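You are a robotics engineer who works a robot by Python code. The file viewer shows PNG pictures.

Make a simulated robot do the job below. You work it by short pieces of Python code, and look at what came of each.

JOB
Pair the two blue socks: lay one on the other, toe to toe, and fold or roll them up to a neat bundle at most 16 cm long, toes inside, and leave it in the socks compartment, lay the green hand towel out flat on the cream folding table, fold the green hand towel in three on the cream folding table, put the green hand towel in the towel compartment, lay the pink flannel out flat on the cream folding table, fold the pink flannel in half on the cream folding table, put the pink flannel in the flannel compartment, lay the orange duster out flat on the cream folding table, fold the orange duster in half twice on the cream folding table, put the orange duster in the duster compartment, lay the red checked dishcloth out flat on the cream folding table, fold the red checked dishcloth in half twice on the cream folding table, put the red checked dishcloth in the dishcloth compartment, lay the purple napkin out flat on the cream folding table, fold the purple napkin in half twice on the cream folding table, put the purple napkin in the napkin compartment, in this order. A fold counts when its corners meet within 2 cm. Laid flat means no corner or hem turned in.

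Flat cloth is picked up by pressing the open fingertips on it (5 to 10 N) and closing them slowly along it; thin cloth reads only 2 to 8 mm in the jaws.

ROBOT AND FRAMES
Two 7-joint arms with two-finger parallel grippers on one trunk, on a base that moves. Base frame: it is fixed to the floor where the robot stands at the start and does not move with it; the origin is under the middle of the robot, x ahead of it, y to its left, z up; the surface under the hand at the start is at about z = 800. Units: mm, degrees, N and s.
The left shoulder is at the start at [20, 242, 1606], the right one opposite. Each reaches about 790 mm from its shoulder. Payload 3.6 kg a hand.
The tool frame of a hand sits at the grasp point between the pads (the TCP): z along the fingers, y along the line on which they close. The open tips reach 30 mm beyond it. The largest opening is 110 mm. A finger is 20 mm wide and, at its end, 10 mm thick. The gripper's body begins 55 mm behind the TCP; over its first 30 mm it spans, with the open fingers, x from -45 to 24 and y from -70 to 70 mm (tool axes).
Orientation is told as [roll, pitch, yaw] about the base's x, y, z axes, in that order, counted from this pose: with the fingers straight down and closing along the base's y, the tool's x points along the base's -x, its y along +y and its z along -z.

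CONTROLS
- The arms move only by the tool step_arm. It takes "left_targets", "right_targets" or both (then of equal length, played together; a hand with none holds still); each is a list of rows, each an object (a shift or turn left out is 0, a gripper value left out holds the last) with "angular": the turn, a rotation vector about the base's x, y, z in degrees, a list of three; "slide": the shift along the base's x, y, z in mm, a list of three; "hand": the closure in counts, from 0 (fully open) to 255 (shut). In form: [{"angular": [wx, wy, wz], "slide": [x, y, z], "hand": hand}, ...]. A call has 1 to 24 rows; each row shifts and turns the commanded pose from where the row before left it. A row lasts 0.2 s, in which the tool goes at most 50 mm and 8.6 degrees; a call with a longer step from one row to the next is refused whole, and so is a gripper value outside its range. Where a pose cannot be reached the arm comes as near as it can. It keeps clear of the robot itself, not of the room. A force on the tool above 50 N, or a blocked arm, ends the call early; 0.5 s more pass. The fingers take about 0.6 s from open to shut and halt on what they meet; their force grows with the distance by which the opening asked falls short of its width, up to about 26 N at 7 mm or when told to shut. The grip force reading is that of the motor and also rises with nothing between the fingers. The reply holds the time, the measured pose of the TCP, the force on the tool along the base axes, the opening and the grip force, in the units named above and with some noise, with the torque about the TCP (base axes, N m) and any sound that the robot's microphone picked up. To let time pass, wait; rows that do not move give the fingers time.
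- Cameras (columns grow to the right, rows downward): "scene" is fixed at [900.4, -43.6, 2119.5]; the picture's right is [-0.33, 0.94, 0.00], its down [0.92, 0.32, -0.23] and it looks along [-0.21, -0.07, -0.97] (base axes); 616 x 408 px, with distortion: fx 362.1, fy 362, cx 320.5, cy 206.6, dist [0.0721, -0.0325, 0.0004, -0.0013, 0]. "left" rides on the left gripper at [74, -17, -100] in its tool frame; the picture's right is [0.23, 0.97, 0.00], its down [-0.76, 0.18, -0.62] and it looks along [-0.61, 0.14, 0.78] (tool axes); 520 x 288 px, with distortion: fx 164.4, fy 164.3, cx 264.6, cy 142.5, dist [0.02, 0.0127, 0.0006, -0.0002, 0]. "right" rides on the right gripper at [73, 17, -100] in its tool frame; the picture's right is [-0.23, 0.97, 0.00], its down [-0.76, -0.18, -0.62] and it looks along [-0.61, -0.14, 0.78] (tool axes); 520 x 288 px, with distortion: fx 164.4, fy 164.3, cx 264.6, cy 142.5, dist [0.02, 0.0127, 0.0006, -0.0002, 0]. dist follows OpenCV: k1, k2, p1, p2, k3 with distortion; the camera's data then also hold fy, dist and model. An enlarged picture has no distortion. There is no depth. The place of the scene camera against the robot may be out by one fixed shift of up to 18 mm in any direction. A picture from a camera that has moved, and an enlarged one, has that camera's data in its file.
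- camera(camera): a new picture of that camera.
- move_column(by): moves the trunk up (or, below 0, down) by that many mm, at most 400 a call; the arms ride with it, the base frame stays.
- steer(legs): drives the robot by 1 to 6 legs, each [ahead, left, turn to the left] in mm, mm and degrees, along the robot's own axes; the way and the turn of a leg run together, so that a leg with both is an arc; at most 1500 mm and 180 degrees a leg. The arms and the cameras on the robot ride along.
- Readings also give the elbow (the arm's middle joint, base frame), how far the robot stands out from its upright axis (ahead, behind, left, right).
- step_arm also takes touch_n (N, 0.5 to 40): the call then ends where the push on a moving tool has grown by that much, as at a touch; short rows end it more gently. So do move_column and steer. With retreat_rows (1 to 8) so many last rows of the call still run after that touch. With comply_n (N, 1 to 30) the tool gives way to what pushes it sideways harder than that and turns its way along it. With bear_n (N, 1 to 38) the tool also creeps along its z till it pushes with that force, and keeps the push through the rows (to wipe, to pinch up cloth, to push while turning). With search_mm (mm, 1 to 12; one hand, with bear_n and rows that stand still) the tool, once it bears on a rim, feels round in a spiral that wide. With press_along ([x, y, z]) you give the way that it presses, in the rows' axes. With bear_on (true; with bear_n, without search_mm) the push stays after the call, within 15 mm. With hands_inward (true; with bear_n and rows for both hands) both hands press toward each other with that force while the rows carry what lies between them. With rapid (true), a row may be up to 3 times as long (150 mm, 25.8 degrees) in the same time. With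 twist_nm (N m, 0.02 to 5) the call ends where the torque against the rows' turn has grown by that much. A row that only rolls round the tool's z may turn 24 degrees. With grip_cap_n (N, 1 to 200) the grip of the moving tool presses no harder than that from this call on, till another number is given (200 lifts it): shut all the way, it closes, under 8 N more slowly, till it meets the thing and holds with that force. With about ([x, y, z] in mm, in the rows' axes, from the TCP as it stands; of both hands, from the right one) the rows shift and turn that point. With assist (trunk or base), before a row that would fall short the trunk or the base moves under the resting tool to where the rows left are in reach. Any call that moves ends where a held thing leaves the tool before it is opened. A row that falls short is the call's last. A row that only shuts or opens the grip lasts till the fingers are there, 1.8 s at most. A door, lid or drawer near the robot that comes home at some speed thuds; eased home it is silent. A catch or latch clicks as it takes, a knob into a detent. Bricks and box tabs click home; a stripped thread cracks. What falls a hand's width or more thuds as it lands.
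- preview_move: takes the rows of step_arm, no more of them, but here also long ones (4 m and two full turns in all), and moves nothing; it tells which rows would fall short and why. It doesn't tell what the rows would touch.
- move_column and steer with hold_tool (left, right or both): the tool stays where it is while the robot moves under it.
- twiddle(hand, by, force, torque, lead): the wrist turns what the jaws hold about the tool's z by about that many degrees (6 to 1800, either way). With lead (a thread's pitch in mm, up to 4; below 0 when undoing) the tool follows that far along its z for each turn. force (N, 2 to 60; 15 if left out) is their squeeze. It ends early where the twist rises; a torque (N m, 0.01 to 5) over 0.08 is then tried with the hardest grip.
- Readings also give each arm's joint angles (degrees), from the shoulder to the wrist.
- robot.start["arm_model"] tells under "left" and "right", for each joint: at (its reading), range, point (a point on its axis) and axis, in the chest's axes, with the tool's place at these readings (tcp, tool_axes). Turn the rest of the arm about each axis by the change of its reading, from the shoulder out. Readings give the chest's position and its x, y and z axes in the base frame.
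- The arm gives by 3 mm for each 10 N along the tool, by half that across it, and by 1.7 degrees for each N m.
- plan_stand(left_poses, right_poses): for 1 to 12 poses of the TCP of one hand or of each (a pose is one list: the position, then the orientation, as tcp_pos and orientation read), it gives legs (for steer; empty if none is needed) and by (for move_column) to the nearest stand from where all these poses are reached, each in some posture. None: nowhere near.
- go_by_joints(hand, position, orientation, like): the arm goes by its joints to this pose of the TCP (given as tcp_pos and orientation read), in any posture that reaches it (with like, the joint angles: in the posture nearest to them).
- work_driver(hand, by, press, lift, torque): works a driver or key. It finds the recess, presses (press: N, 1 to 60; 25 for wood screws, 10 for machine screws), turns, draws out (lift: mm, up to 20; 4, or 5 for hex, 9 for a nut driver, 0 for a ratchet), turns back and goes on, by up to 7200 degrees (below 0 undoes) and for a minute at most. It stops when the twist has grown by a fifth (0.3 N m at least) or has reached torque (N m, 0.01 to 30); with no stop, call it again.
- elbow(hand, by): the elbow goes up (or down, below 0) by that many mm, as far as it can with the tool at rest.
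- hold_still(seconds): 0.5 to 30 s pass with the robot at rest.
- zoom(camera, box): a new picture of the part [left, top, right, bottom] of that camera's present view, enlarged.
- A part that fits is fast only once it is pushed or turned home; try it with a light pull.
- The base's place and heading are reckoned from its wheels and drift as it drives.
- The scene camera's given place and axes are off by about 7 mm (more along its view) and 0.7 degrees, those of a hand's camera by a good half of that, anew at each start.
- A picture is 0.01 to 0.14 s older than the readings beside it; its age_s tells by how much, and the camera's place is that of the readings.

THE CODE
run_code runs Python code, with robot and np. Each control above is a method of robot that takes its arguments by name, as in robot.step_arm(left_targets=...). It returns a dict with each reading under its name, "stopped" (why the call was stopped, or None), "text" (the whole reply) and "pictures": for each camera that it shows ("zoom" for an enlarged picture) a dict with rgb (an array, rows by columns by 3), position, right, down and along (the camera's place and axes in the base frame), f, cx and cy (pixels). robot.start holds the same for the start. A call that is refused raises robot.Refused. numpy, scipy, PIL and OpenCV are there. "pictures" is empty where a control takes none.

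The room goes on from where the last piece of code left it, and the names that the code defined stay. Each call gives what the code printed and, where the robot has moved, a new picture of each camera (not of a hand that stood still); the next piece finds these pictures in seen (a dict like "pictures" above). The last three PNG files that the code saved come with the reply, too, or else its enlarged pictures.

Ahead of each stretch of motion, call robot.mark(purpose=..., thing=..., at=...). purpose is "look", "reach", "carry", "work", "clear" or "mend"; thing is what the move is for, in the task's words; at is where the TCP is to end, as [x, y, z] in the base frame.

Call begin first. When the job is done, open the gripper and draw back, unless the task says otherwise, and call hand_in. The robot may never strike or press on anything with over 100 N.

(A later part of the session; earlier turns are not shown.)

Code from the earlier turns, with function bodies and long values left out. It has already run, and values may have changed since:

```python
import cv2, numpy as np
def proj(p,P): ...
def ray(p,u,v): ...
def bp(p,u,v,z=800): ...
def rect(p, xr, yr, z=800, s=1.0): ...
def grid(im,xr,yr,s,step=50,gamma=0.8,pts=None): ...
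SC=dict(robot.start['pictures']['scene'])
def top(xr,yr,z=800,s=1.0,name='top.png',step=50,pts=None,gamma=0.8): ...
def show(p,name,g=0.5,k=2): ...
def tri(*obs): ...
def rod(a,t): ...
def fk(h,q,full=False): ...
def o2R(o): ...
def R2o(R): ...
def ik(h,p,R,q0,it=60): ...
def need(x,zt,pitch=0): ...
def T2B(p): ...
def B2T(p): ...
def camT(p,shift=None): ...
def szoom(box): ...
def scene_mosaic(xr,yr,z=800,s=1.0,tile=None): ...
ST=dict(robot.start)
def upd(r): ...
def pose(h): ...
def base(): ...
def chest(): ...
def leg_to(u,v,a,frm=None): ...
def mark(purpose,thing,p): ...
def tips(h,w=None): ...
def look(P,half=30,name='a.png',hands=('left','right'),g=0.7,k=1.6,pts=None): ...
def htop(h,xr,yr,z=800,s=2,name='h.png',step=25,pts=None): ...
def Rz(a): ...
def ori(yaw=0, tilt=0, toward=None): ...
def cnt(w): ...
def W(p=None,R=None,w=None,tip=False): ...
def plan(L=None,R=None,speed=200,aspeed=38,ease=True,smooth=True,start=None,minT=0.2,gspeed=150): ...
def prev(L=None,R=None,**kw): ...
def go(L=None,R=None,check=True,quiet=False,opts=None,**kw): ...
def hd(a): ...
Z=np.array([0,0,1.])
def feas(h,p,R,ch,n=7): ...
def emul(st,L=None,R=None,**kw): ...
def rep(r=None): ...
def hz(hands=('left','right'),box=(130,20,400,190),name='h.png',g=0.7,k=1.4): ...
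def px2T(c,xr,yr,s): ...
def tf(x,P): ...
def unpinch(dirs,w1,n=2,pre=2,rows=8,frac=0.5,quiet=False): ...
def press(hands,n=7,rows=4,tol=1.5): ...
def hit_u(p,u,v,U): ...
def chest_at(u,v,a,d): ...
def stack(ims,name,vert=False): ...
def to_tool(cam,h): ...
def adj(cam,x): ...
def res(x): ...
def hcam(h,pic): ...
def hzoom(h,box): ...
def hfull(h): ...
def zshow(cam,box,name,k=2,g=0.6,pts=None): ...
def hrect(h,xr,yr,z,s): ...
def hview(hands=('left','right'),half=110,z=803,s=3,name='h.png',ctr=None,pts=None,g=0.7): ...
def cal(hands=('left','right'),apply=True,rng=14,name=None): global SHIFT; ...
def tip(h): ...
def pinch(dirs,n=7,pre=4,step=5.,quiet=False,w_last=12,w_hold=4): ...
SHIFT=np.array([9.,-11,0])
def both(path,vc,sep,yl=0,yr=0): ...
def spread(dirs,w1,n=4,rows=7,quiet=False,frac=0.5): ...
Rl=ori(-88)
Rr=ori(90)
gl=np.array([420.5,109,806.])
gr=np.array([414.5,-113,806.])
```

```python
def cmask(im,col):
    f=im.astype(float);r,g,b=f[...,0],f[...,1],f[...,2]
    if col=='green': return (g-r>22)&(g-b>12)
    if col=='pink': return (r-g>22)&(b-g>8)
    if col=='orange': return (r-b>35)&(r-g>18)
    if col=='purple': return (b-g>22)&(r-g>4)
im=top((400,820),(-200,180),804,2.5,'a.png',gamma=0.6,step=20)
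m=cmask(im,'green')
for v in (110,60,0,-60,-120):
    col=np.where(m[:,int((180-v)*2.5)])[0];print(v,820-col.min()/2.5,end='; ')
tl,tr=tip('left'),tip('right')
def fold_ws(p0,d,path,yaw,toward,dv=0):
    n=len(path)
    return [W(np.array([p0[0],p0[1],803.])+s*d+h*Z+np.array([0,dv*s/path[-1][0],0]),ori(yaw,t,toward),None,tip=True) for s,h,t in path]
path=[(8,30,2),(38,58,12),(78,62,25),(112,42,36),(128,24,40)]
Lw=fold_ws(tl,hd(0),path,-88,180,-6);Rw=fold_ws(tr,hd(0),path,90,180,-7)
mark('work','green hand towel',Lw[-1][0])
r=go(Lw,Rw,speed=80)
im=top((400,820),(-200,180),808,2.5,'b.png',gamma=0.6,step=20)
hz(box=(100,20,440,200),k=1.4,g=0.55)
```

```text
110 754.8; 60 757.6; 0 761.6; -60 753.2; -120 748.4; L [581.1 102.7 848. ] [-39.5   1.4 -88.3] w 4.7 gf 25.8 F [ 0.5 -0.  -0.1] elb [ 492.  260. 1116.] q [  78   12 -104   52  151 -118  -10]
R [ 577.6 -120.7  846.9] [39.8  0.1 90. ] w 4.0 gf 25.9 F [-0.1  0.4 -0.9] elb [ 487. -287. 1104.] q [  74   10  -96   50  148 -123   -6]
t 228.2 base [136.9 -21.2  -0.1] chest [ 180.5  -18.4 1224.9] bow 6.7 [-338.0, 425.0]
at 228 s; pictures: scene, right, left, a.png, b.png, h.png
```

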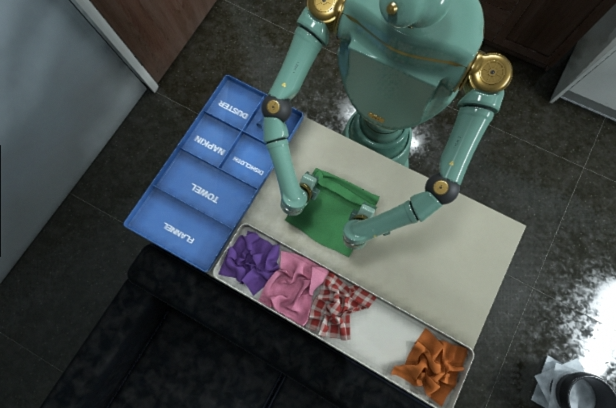

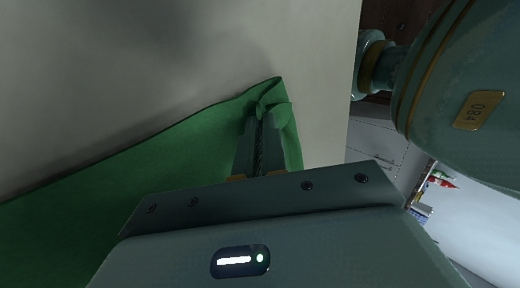

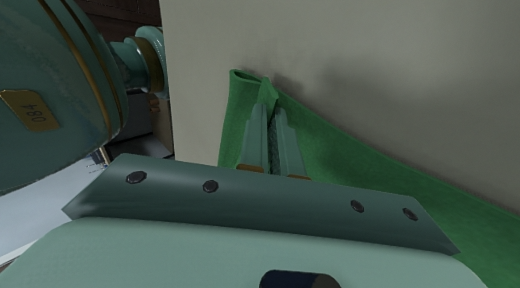

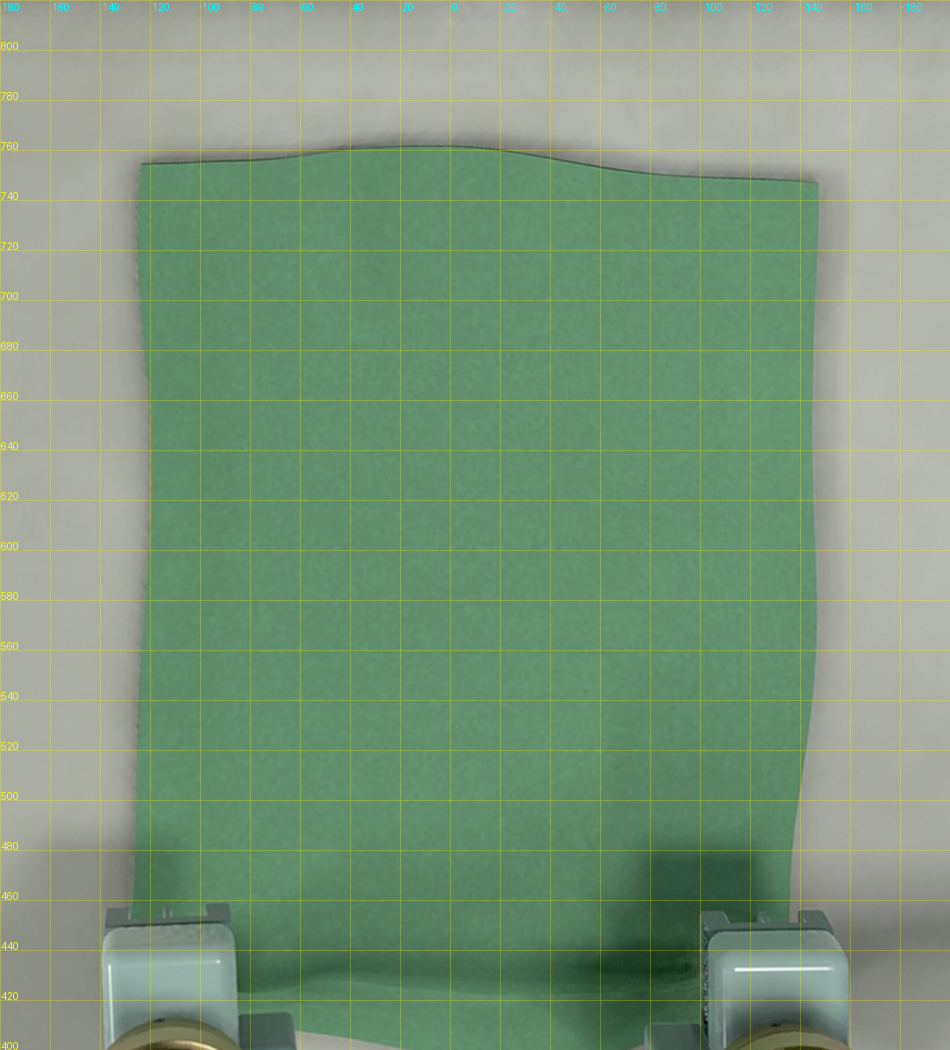

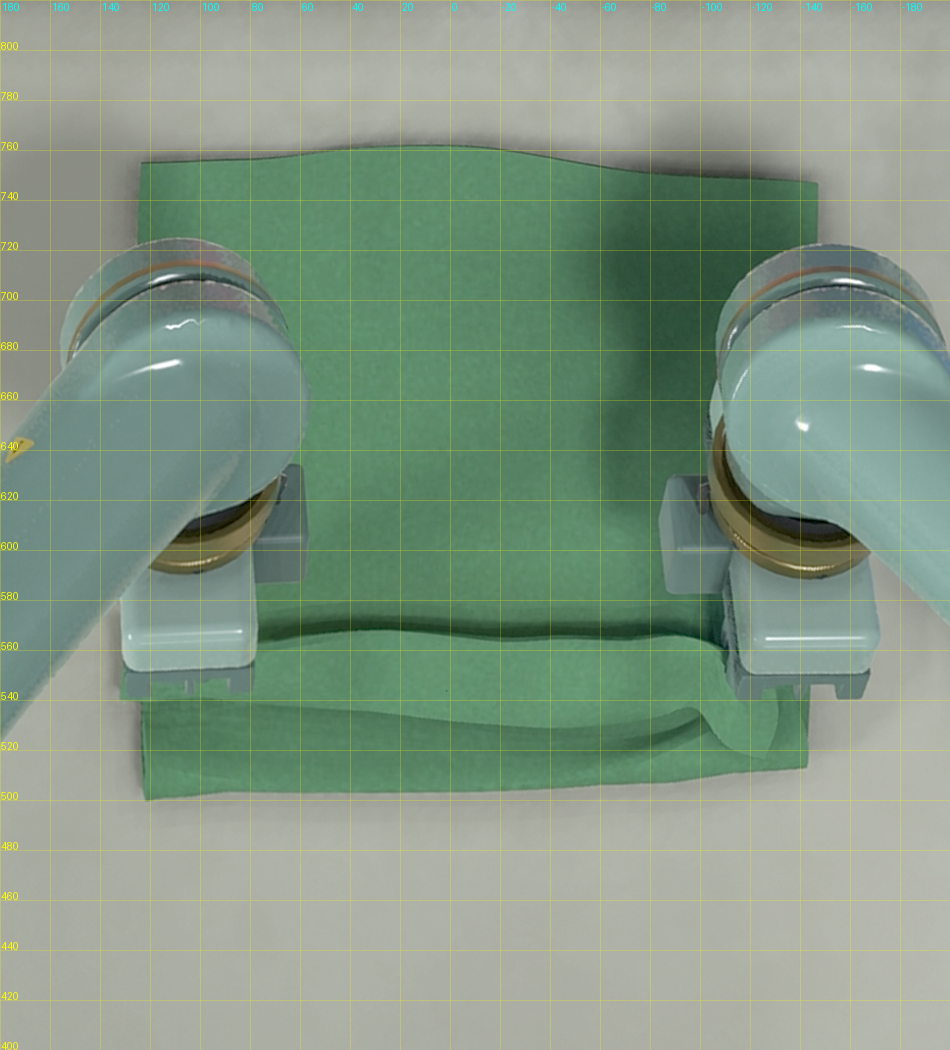

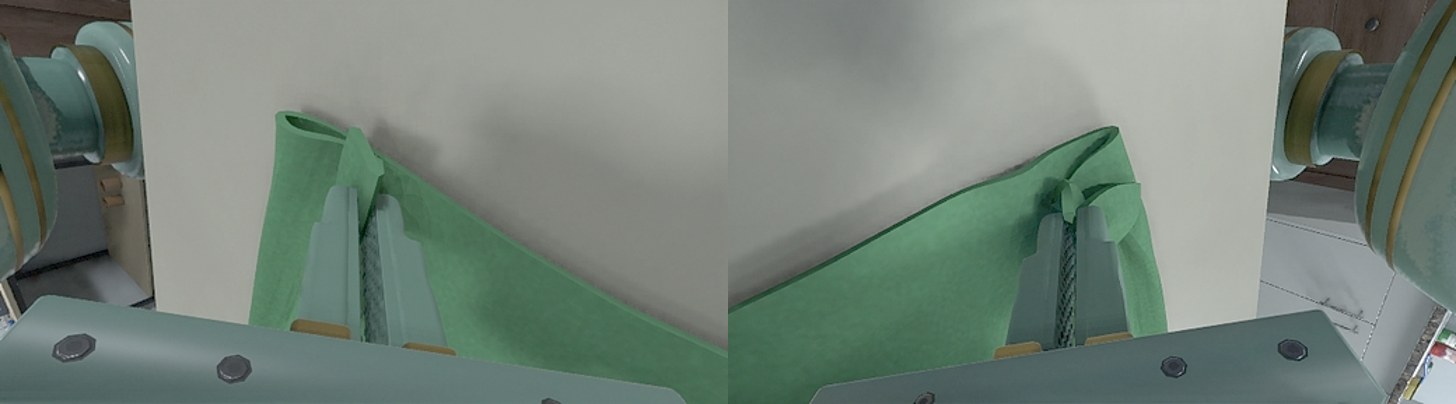

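```python
hz(box=(200,55,320,125),k=1.45,g=0.5)
hview(half=70,z=806,s=4.5,g=0.55,name='a.png',ctr={'left':[545,120],'right':[545,-135]})
```

```text
at 228 s; pictures: h.png, a.png
```

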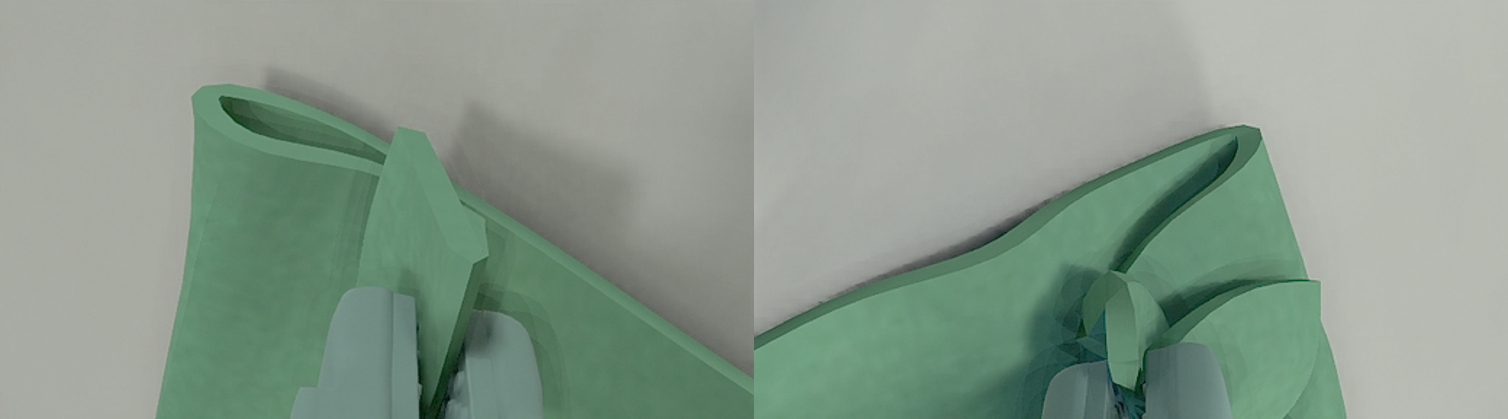

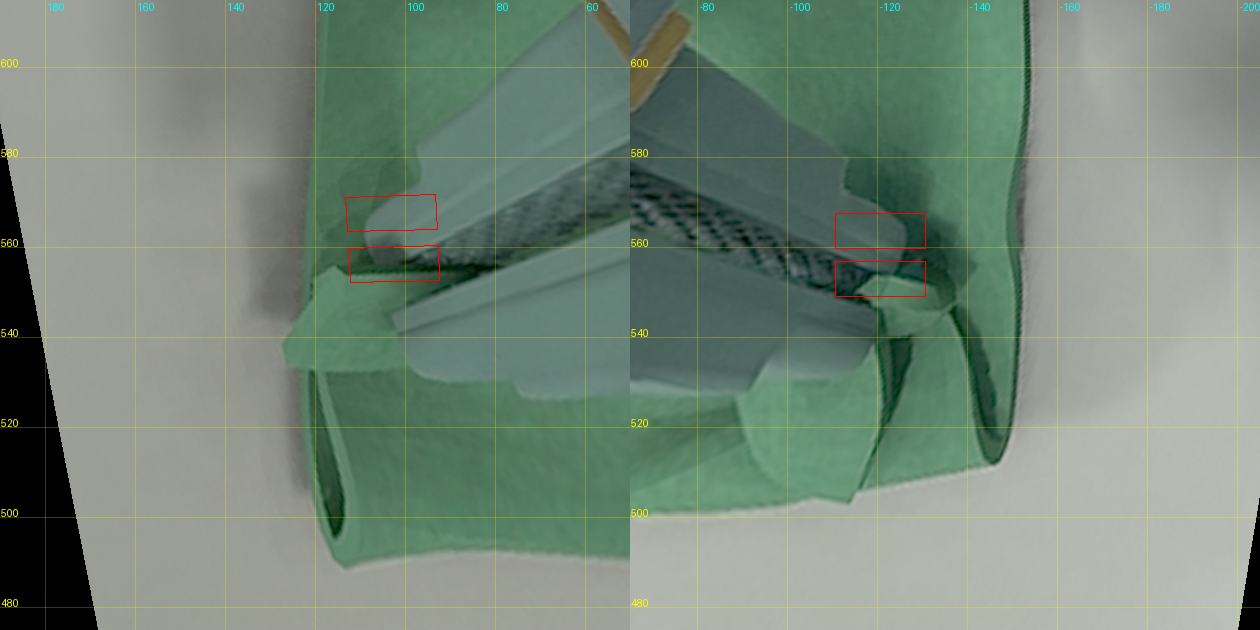

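```python
r=go([W(pose('left')[0]+[0,1,-4])],[W(pose('right')[0]+[-22,-1,-4])],speed=40,quiet=True)
im=top((440,800),(-200,180),808,2.8,'b.png',gamma=0.6,step=20)
hz(box=(200,55,320,125),k=1.45,g=0.5)
```

```text
at 230 s; pictures: scene, right, left, b.png, h.png
```

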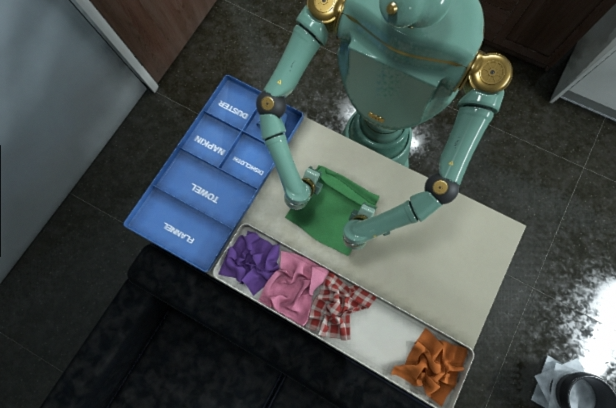

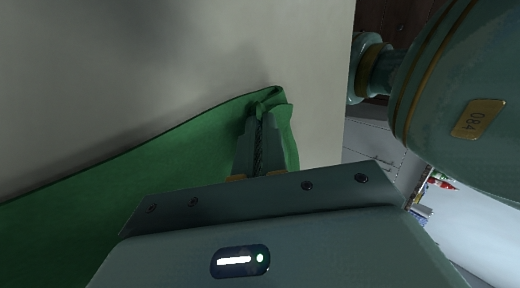

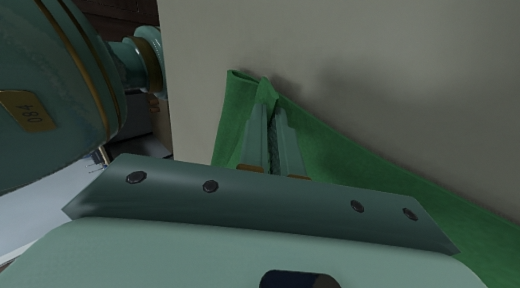

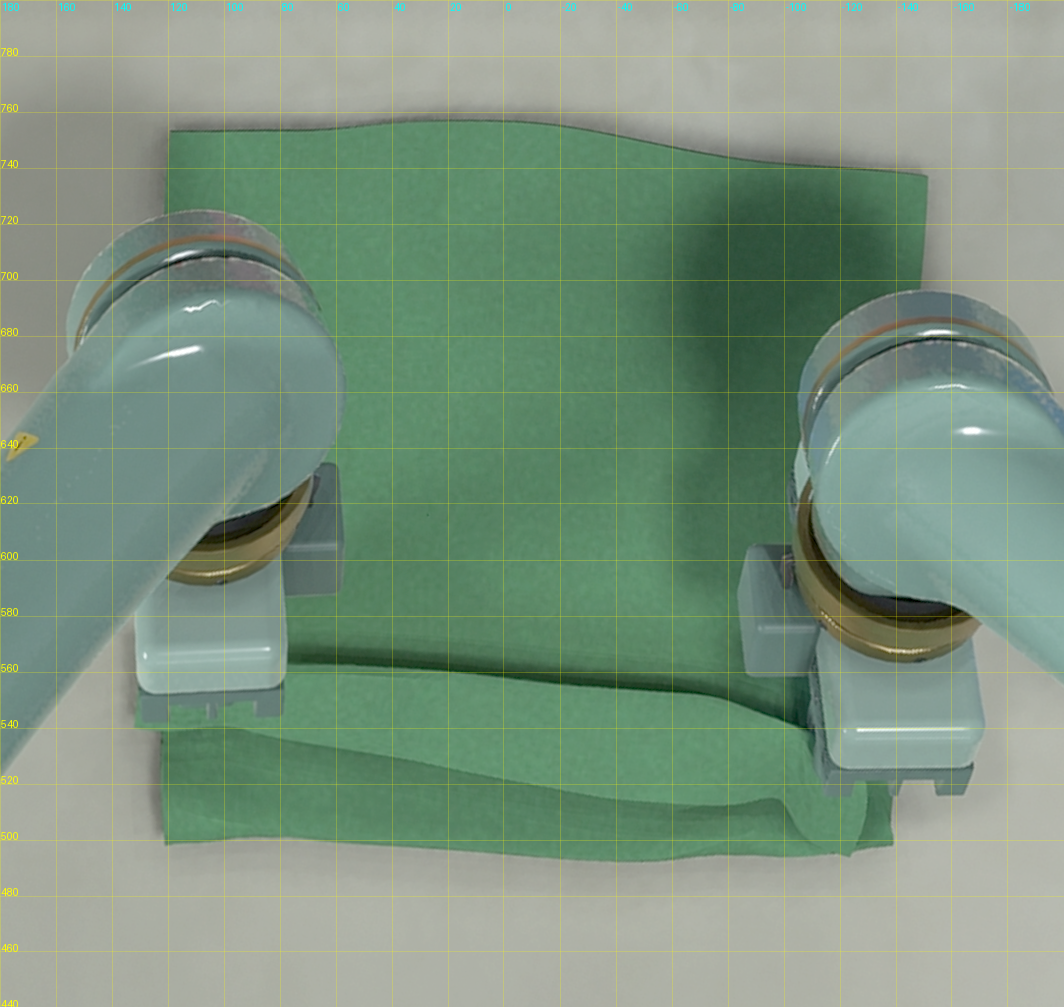

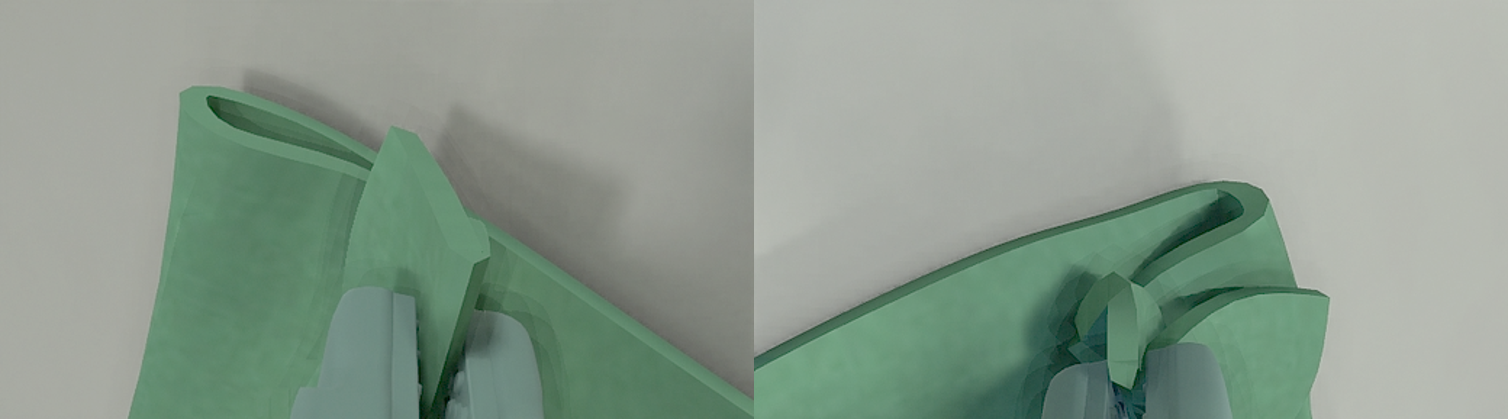

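```python
p=pose('right')[0]
r=go(None,[W(p+[-7,0,17]),W(p+[-22,0,20]),W(p+[-19,0,6])],speed=40,quiet=True)
im=top((440,800),(-200,180),808,2.8,'b.png',gamma=0.6,step=20)
hz(box=(200,55,340,135),k=1.45,g=0.5)
```

```text
at 231 s; pictures: scene, right, b.png, h.png
```

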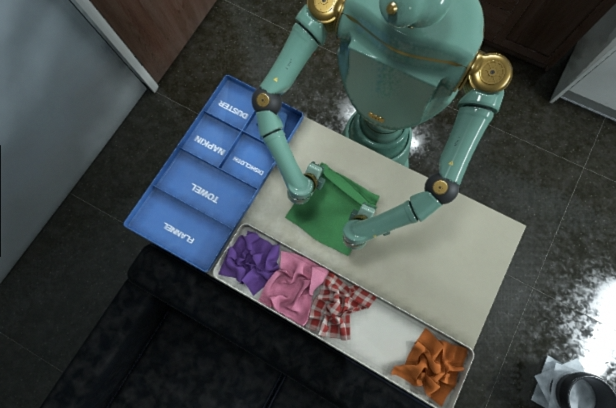

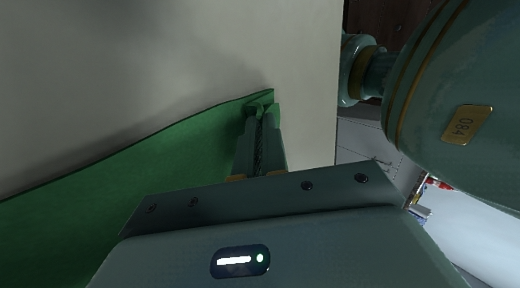

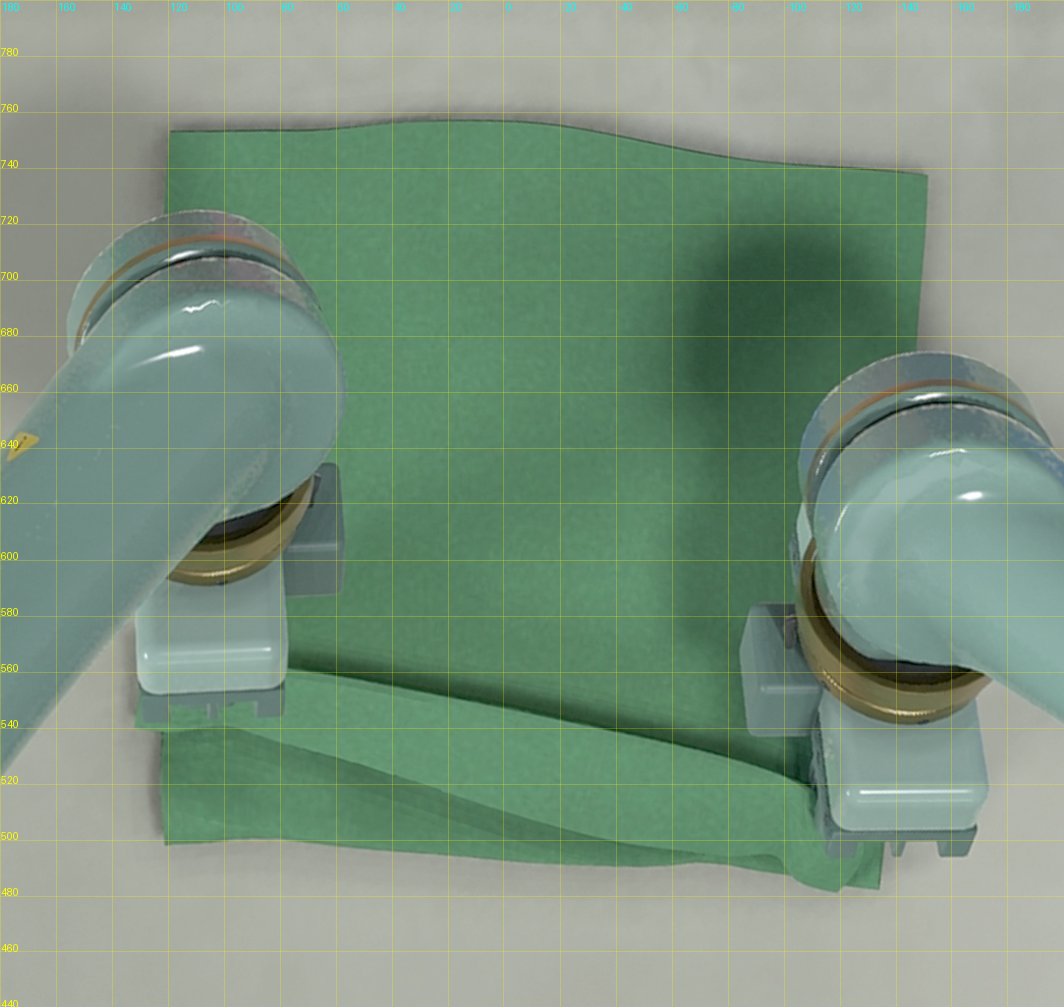

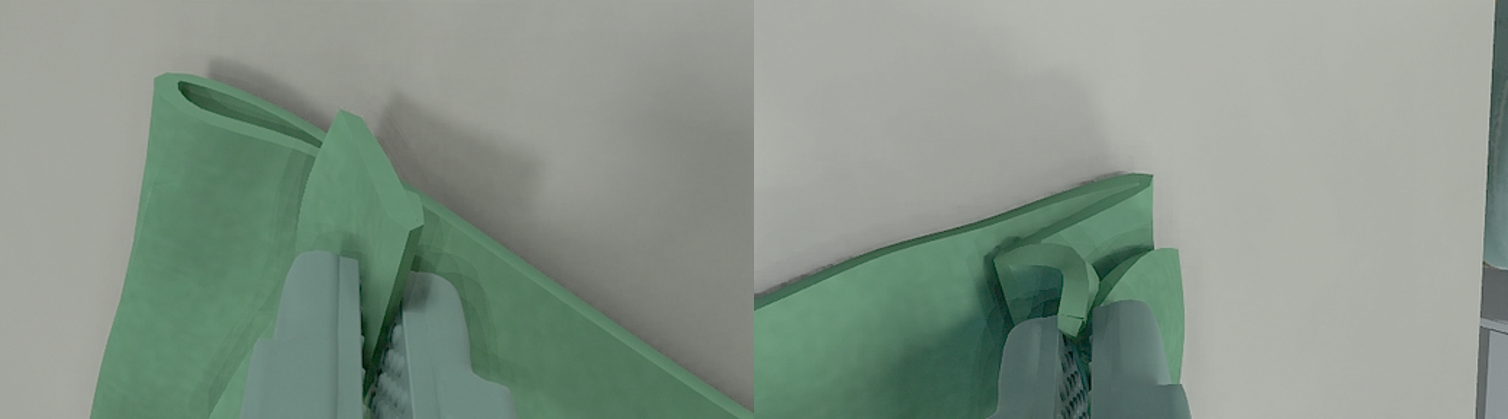

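```python
def release(hands,d,w=20,fwd=50,up=14,speed=70):
    a={}
    for h in hands:
        p,R=pose(h);y=R[:,1]*np.sign(R[2,1]);dd=d[h] if isinstance(d,dict) else d
        p1=p+y*(w-ST[h+'_grip_width'])/2*0.8
        a[h]=[W(p1,None,w),W(p1+dd*fwd*0.55+up*0.3*Z),W(p1+dd*fwd+up*Z)]
    r=go(a.get('left') and a['left'][:1],a.get('right') and a['right'][:1],gspeed=40,quiet=True,check=False)
    return a
mark('clear','green hand towel',[700,110,900])
a=release(('left','right'),hd(0))
Lw=a['left'][1:]+[W([660,112,875],ori(-90,14,180),34,tip=True),W([705,110,868],ori(-92,0),44,tip=True)]
Rw=a['right'][1:]+[W([630,-128,875],ori(88,14,180),34,tip=True),W([695,-132,868],ori(86,0),44,tip=True)]
print(prev(Lw,Rw))
r=go(Lw,Rw,speed=[70,70,110,110])
im=top((440,800),(-200,180),808,2.8,'b.png',gamma=0.6,step=20)
hview(half=150,z=806,s=2.3,g=0.55,name='a.png',ctr={'left':[620,70],'right':[620,-90]})
```

```text
(8, 'every row is in reach')
L [703.3 109.  899.3] [  0.1  -0.5 -92.3] w 46.9 gf 0.1 F [-0.8 -0.9 -0.1] elb [ 489.  300. 1136.] q [ 79  20 -85  67 106 -99 -15]
R [ 693.8 -131.2  896.4] [ 0.3  0.2 86.2] w 44.4 gf 0.1 F [ 0.8 -0.4  0.2] elb [ 492. -333. 1139.] q [ 80  18 -89  68 107 -98  -6]
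t 235.5 base [136.9 -21.2  -0.1] chest [ 180.2  -19.7 1225.6] bow 6.6 [-338.0, 425.0]
at 236 s; pictures: scene, right, left, b.png, a.png
```

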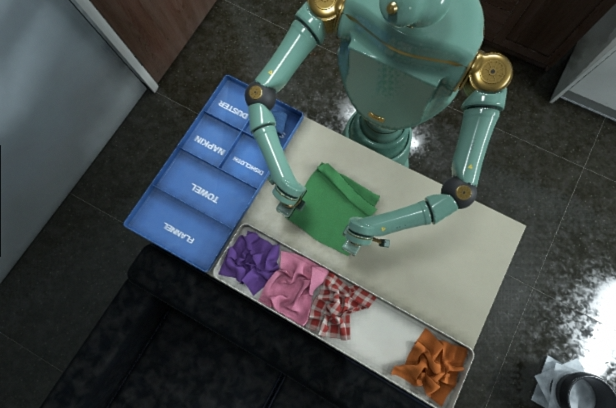

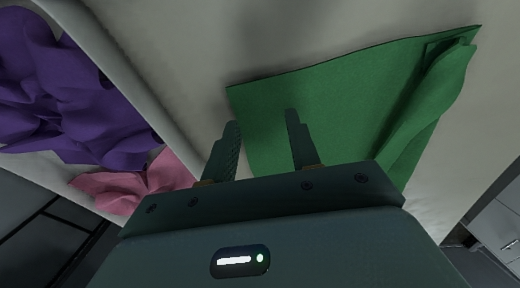

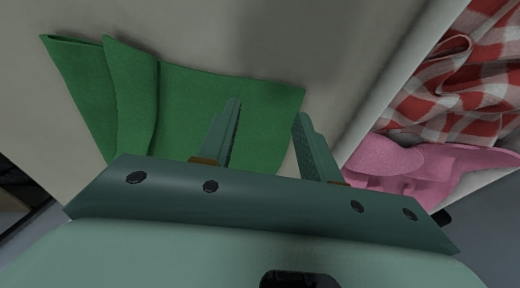

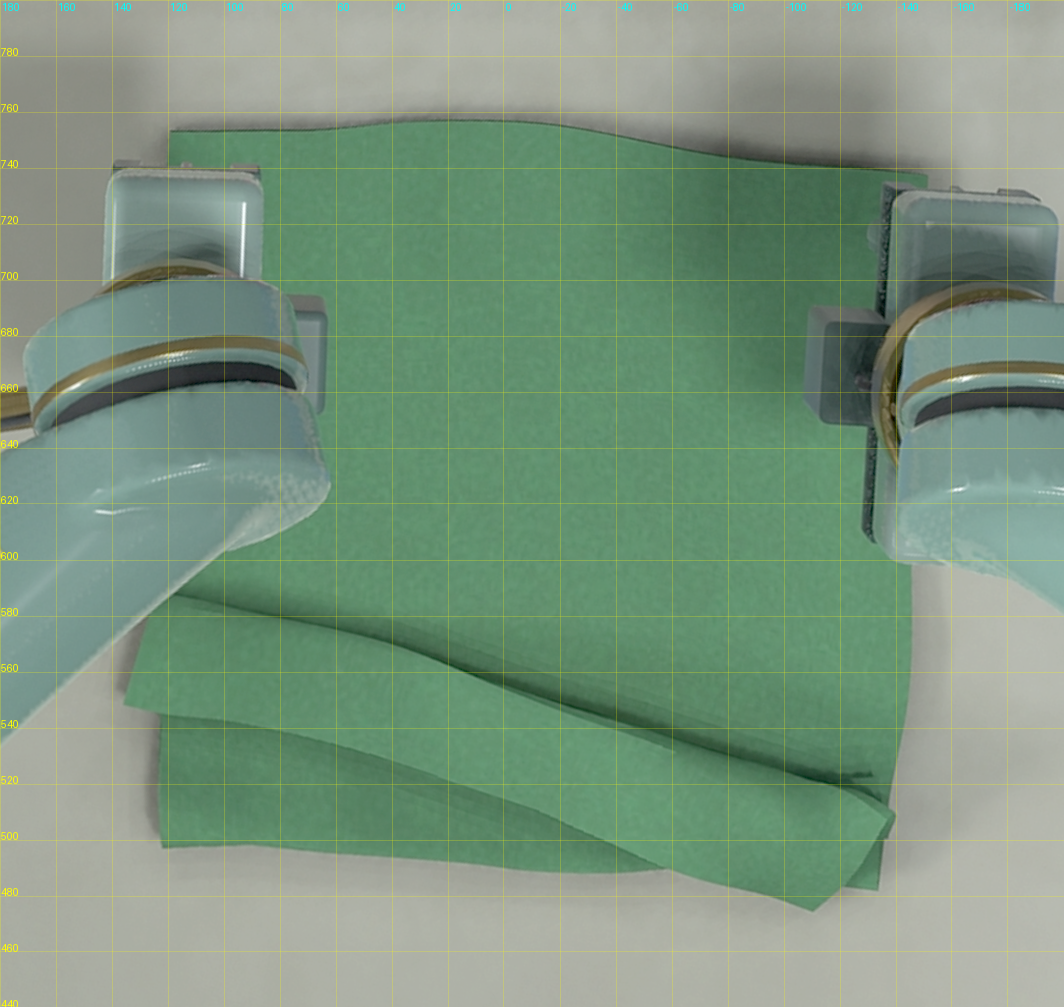

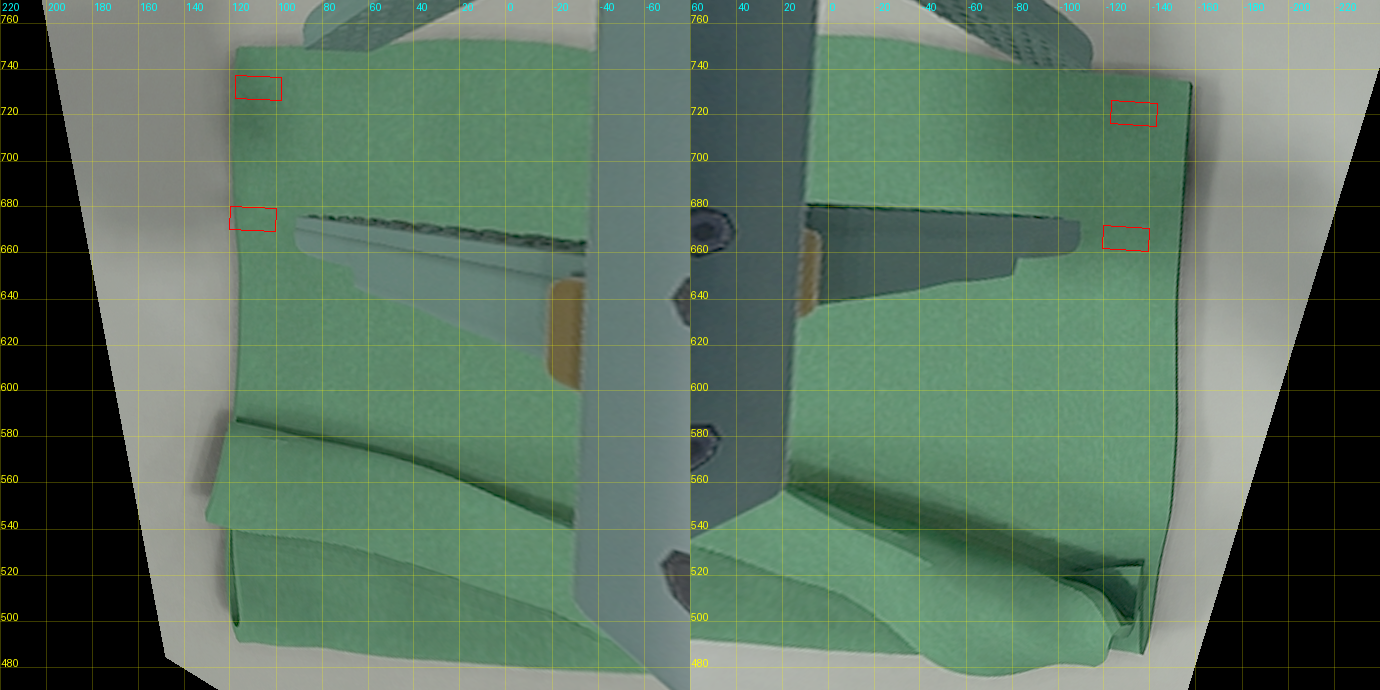

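```python
zr=zshow('right',[385,10,505,110],'a.png',2,0.5)
zl=zshow('left',[30,15,190,115],'b.png',2,0.5)
S=camT(SC,SHIFT)
def sz(P,half,name,k=2,g=0.5):
    c=proj(camT(SC,SHIFT),P)[0];return zshow('scene',np.r_[c-[half*1.5,half],c+[half*1.5,half]],name,k,g)
zs=sz([510,-15,815],32,'c.png',2.2)
```

```text
at 236 s; pictures: a.png, b.png, c.png
```

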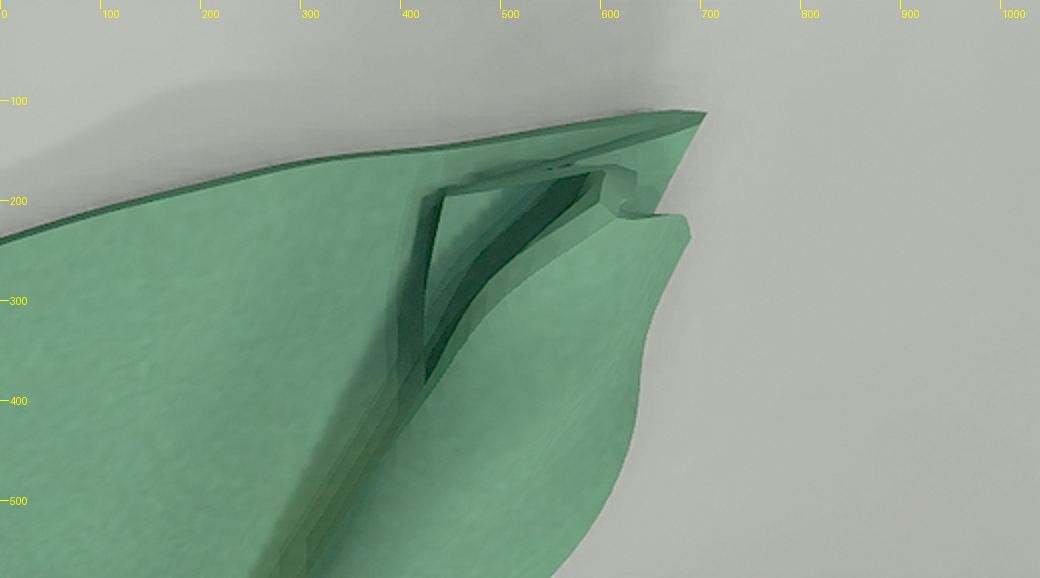

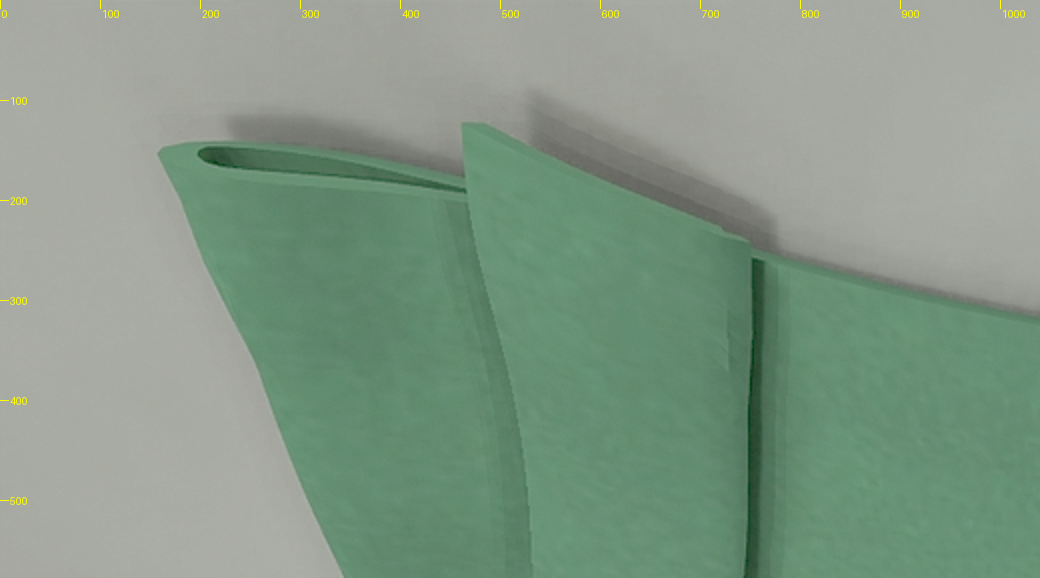

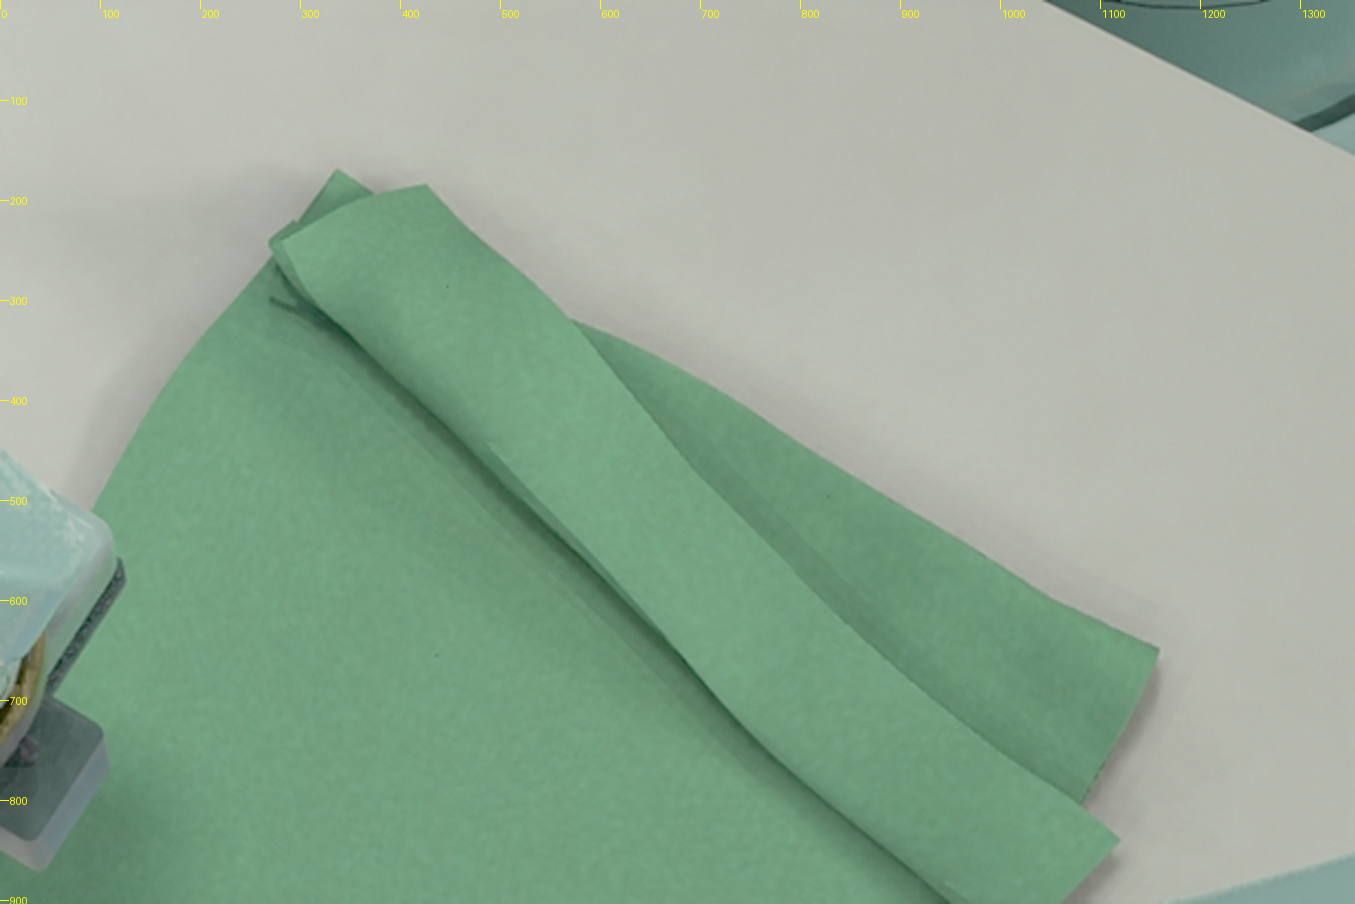

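```python
print('L corner',tri((zl,465,125),(zs,1120,840)))
print('L crease',tri((zl,160,153),(zs,1159,649)))
print('R corner',tri((zr,688,228),(zs,427,185)))
print('R top crease',tri((zr,615,195),(zs,272,243)))
print('R low crease',tri((zr,443,190),(zs,270,299)))
print('R crease',tri((zr,706,113),(zs,338,170)))
zr2=zshow('right',[370,30,490,200],'a.png',2.5,0.5)
```

```text
L corner (array([552.1, 134.5, 817.8]), array([1.5, 1.5]))
L crease (array([500.2, 120.7, 815.2]), array([1.6, 1.6]))
R corner (array([ 470. , -111.8,  794.6]), array([0.2, 0.2]))
R top crease (array([ 514.3, -135.7,  826.4]), array([0.5, 0.5]))
R low crease (array([ 519.8, -133.7,  798.9]), array([1., 1.]))
R crease (array([ 479.6, -134.2,  800. ]), array([0.1, 0.1]))
at 236 s; pictures: a.png
```

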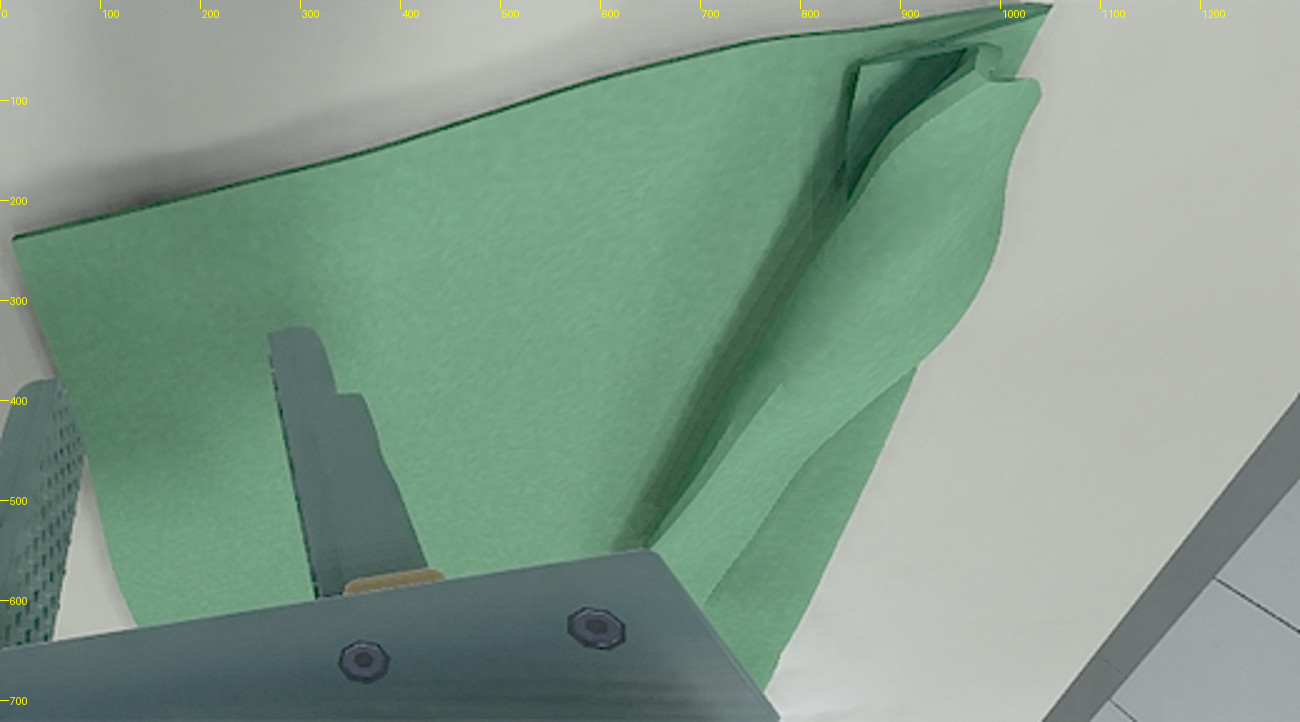

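```python
mark('mend','green hand towel',[670,115,840])
Rl=ori(-92);Rr=ori(87)
def pl_(u,v,z): return np.array([u+40,v,z])
Lw=[W(pl_(560,120,850),Rl,80,tip=True),W(pl_(540,121,825),tip=True,R=Rl),W(pl_(539,121,809),Rl,tip=True)]
Rw=[W(pl_(490,-120,855),Rr,80,tip=True),W(pl_(462,-116,828),tip=True,R=Rr),W(pl_(461,-116,804.5),Rr,tip=True)]
r=go(Lw,Rw,speed=[140,90,50])
hz(box=(150,40,390,170),k=1.4,g=0.5,name='a.png')
Lw=[W(pl_(543,121,809),Rl,tip=True),W(pl_(549,121,809),Rl,tip=True),W(pl_(580,119,809),Rl,tip=True)]
Rw=[W(pl_(472,-117,805),Rr,tip=True),W(pl_(481,-119,809.5),Rr,tip=True),W(pl_(535,-125,809.5),Rr,tip=True)]
r=go(Lw,Rw,speed=45)
hz(box=(150,40,390,170),k=1.4,g=0.5,name='b.png')
im=top((440,800),(-200,180),808,2.8,'c.png',gamma=0.6,step=20)
```

```text
L [581.5 120.5 839.5] [  0.2   0.1 -92. ] w 79.5 gf 0.0 F [-0.2  0.5 -0.7] elb [ 449.  370. 1105.] q [ 72  34 -93  98  94 -92   3]
R [ 502.2 -116.7  835.8] [-0.2  0.1 86.9] w 80.5 gf 0.1 F [ 0.6 -0.1  0.7] elb [ 454. -394. 1099.] q [  72   30 -100  111   89  -93   27]
t 238.3 base [136.9 -21.2  -0.1] chest [ 180.1  -19.7 1225.5] bow 6.6 [-338.0, 425.0]
L [618.1 119.9 838.5] [ -0.6   0.2 -92. ] w 79.5 gf 0.1 F [0.4 0.5 0.5] elb [ 461.  348. 1106.] q [ 72  29 -91  88  97 -92  -4]
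R [ 573.4 -126.1  838.7] [ 0.  -0.4 86.8] w 80.5 gf 0.1 F [-0.8 -0.2  0. ] elb [ 463. -383. 1107.] q [ 73  28 -96  96  94 -91  12]
t 241.3 base [136.9 -21.2  -0.1] chest [ 180.1  -19.6 1225.5] bow 6.6 [-338.0, 425.0]
at 241 s; pictures: scene, right, left, a.png, b.png, c.png
```

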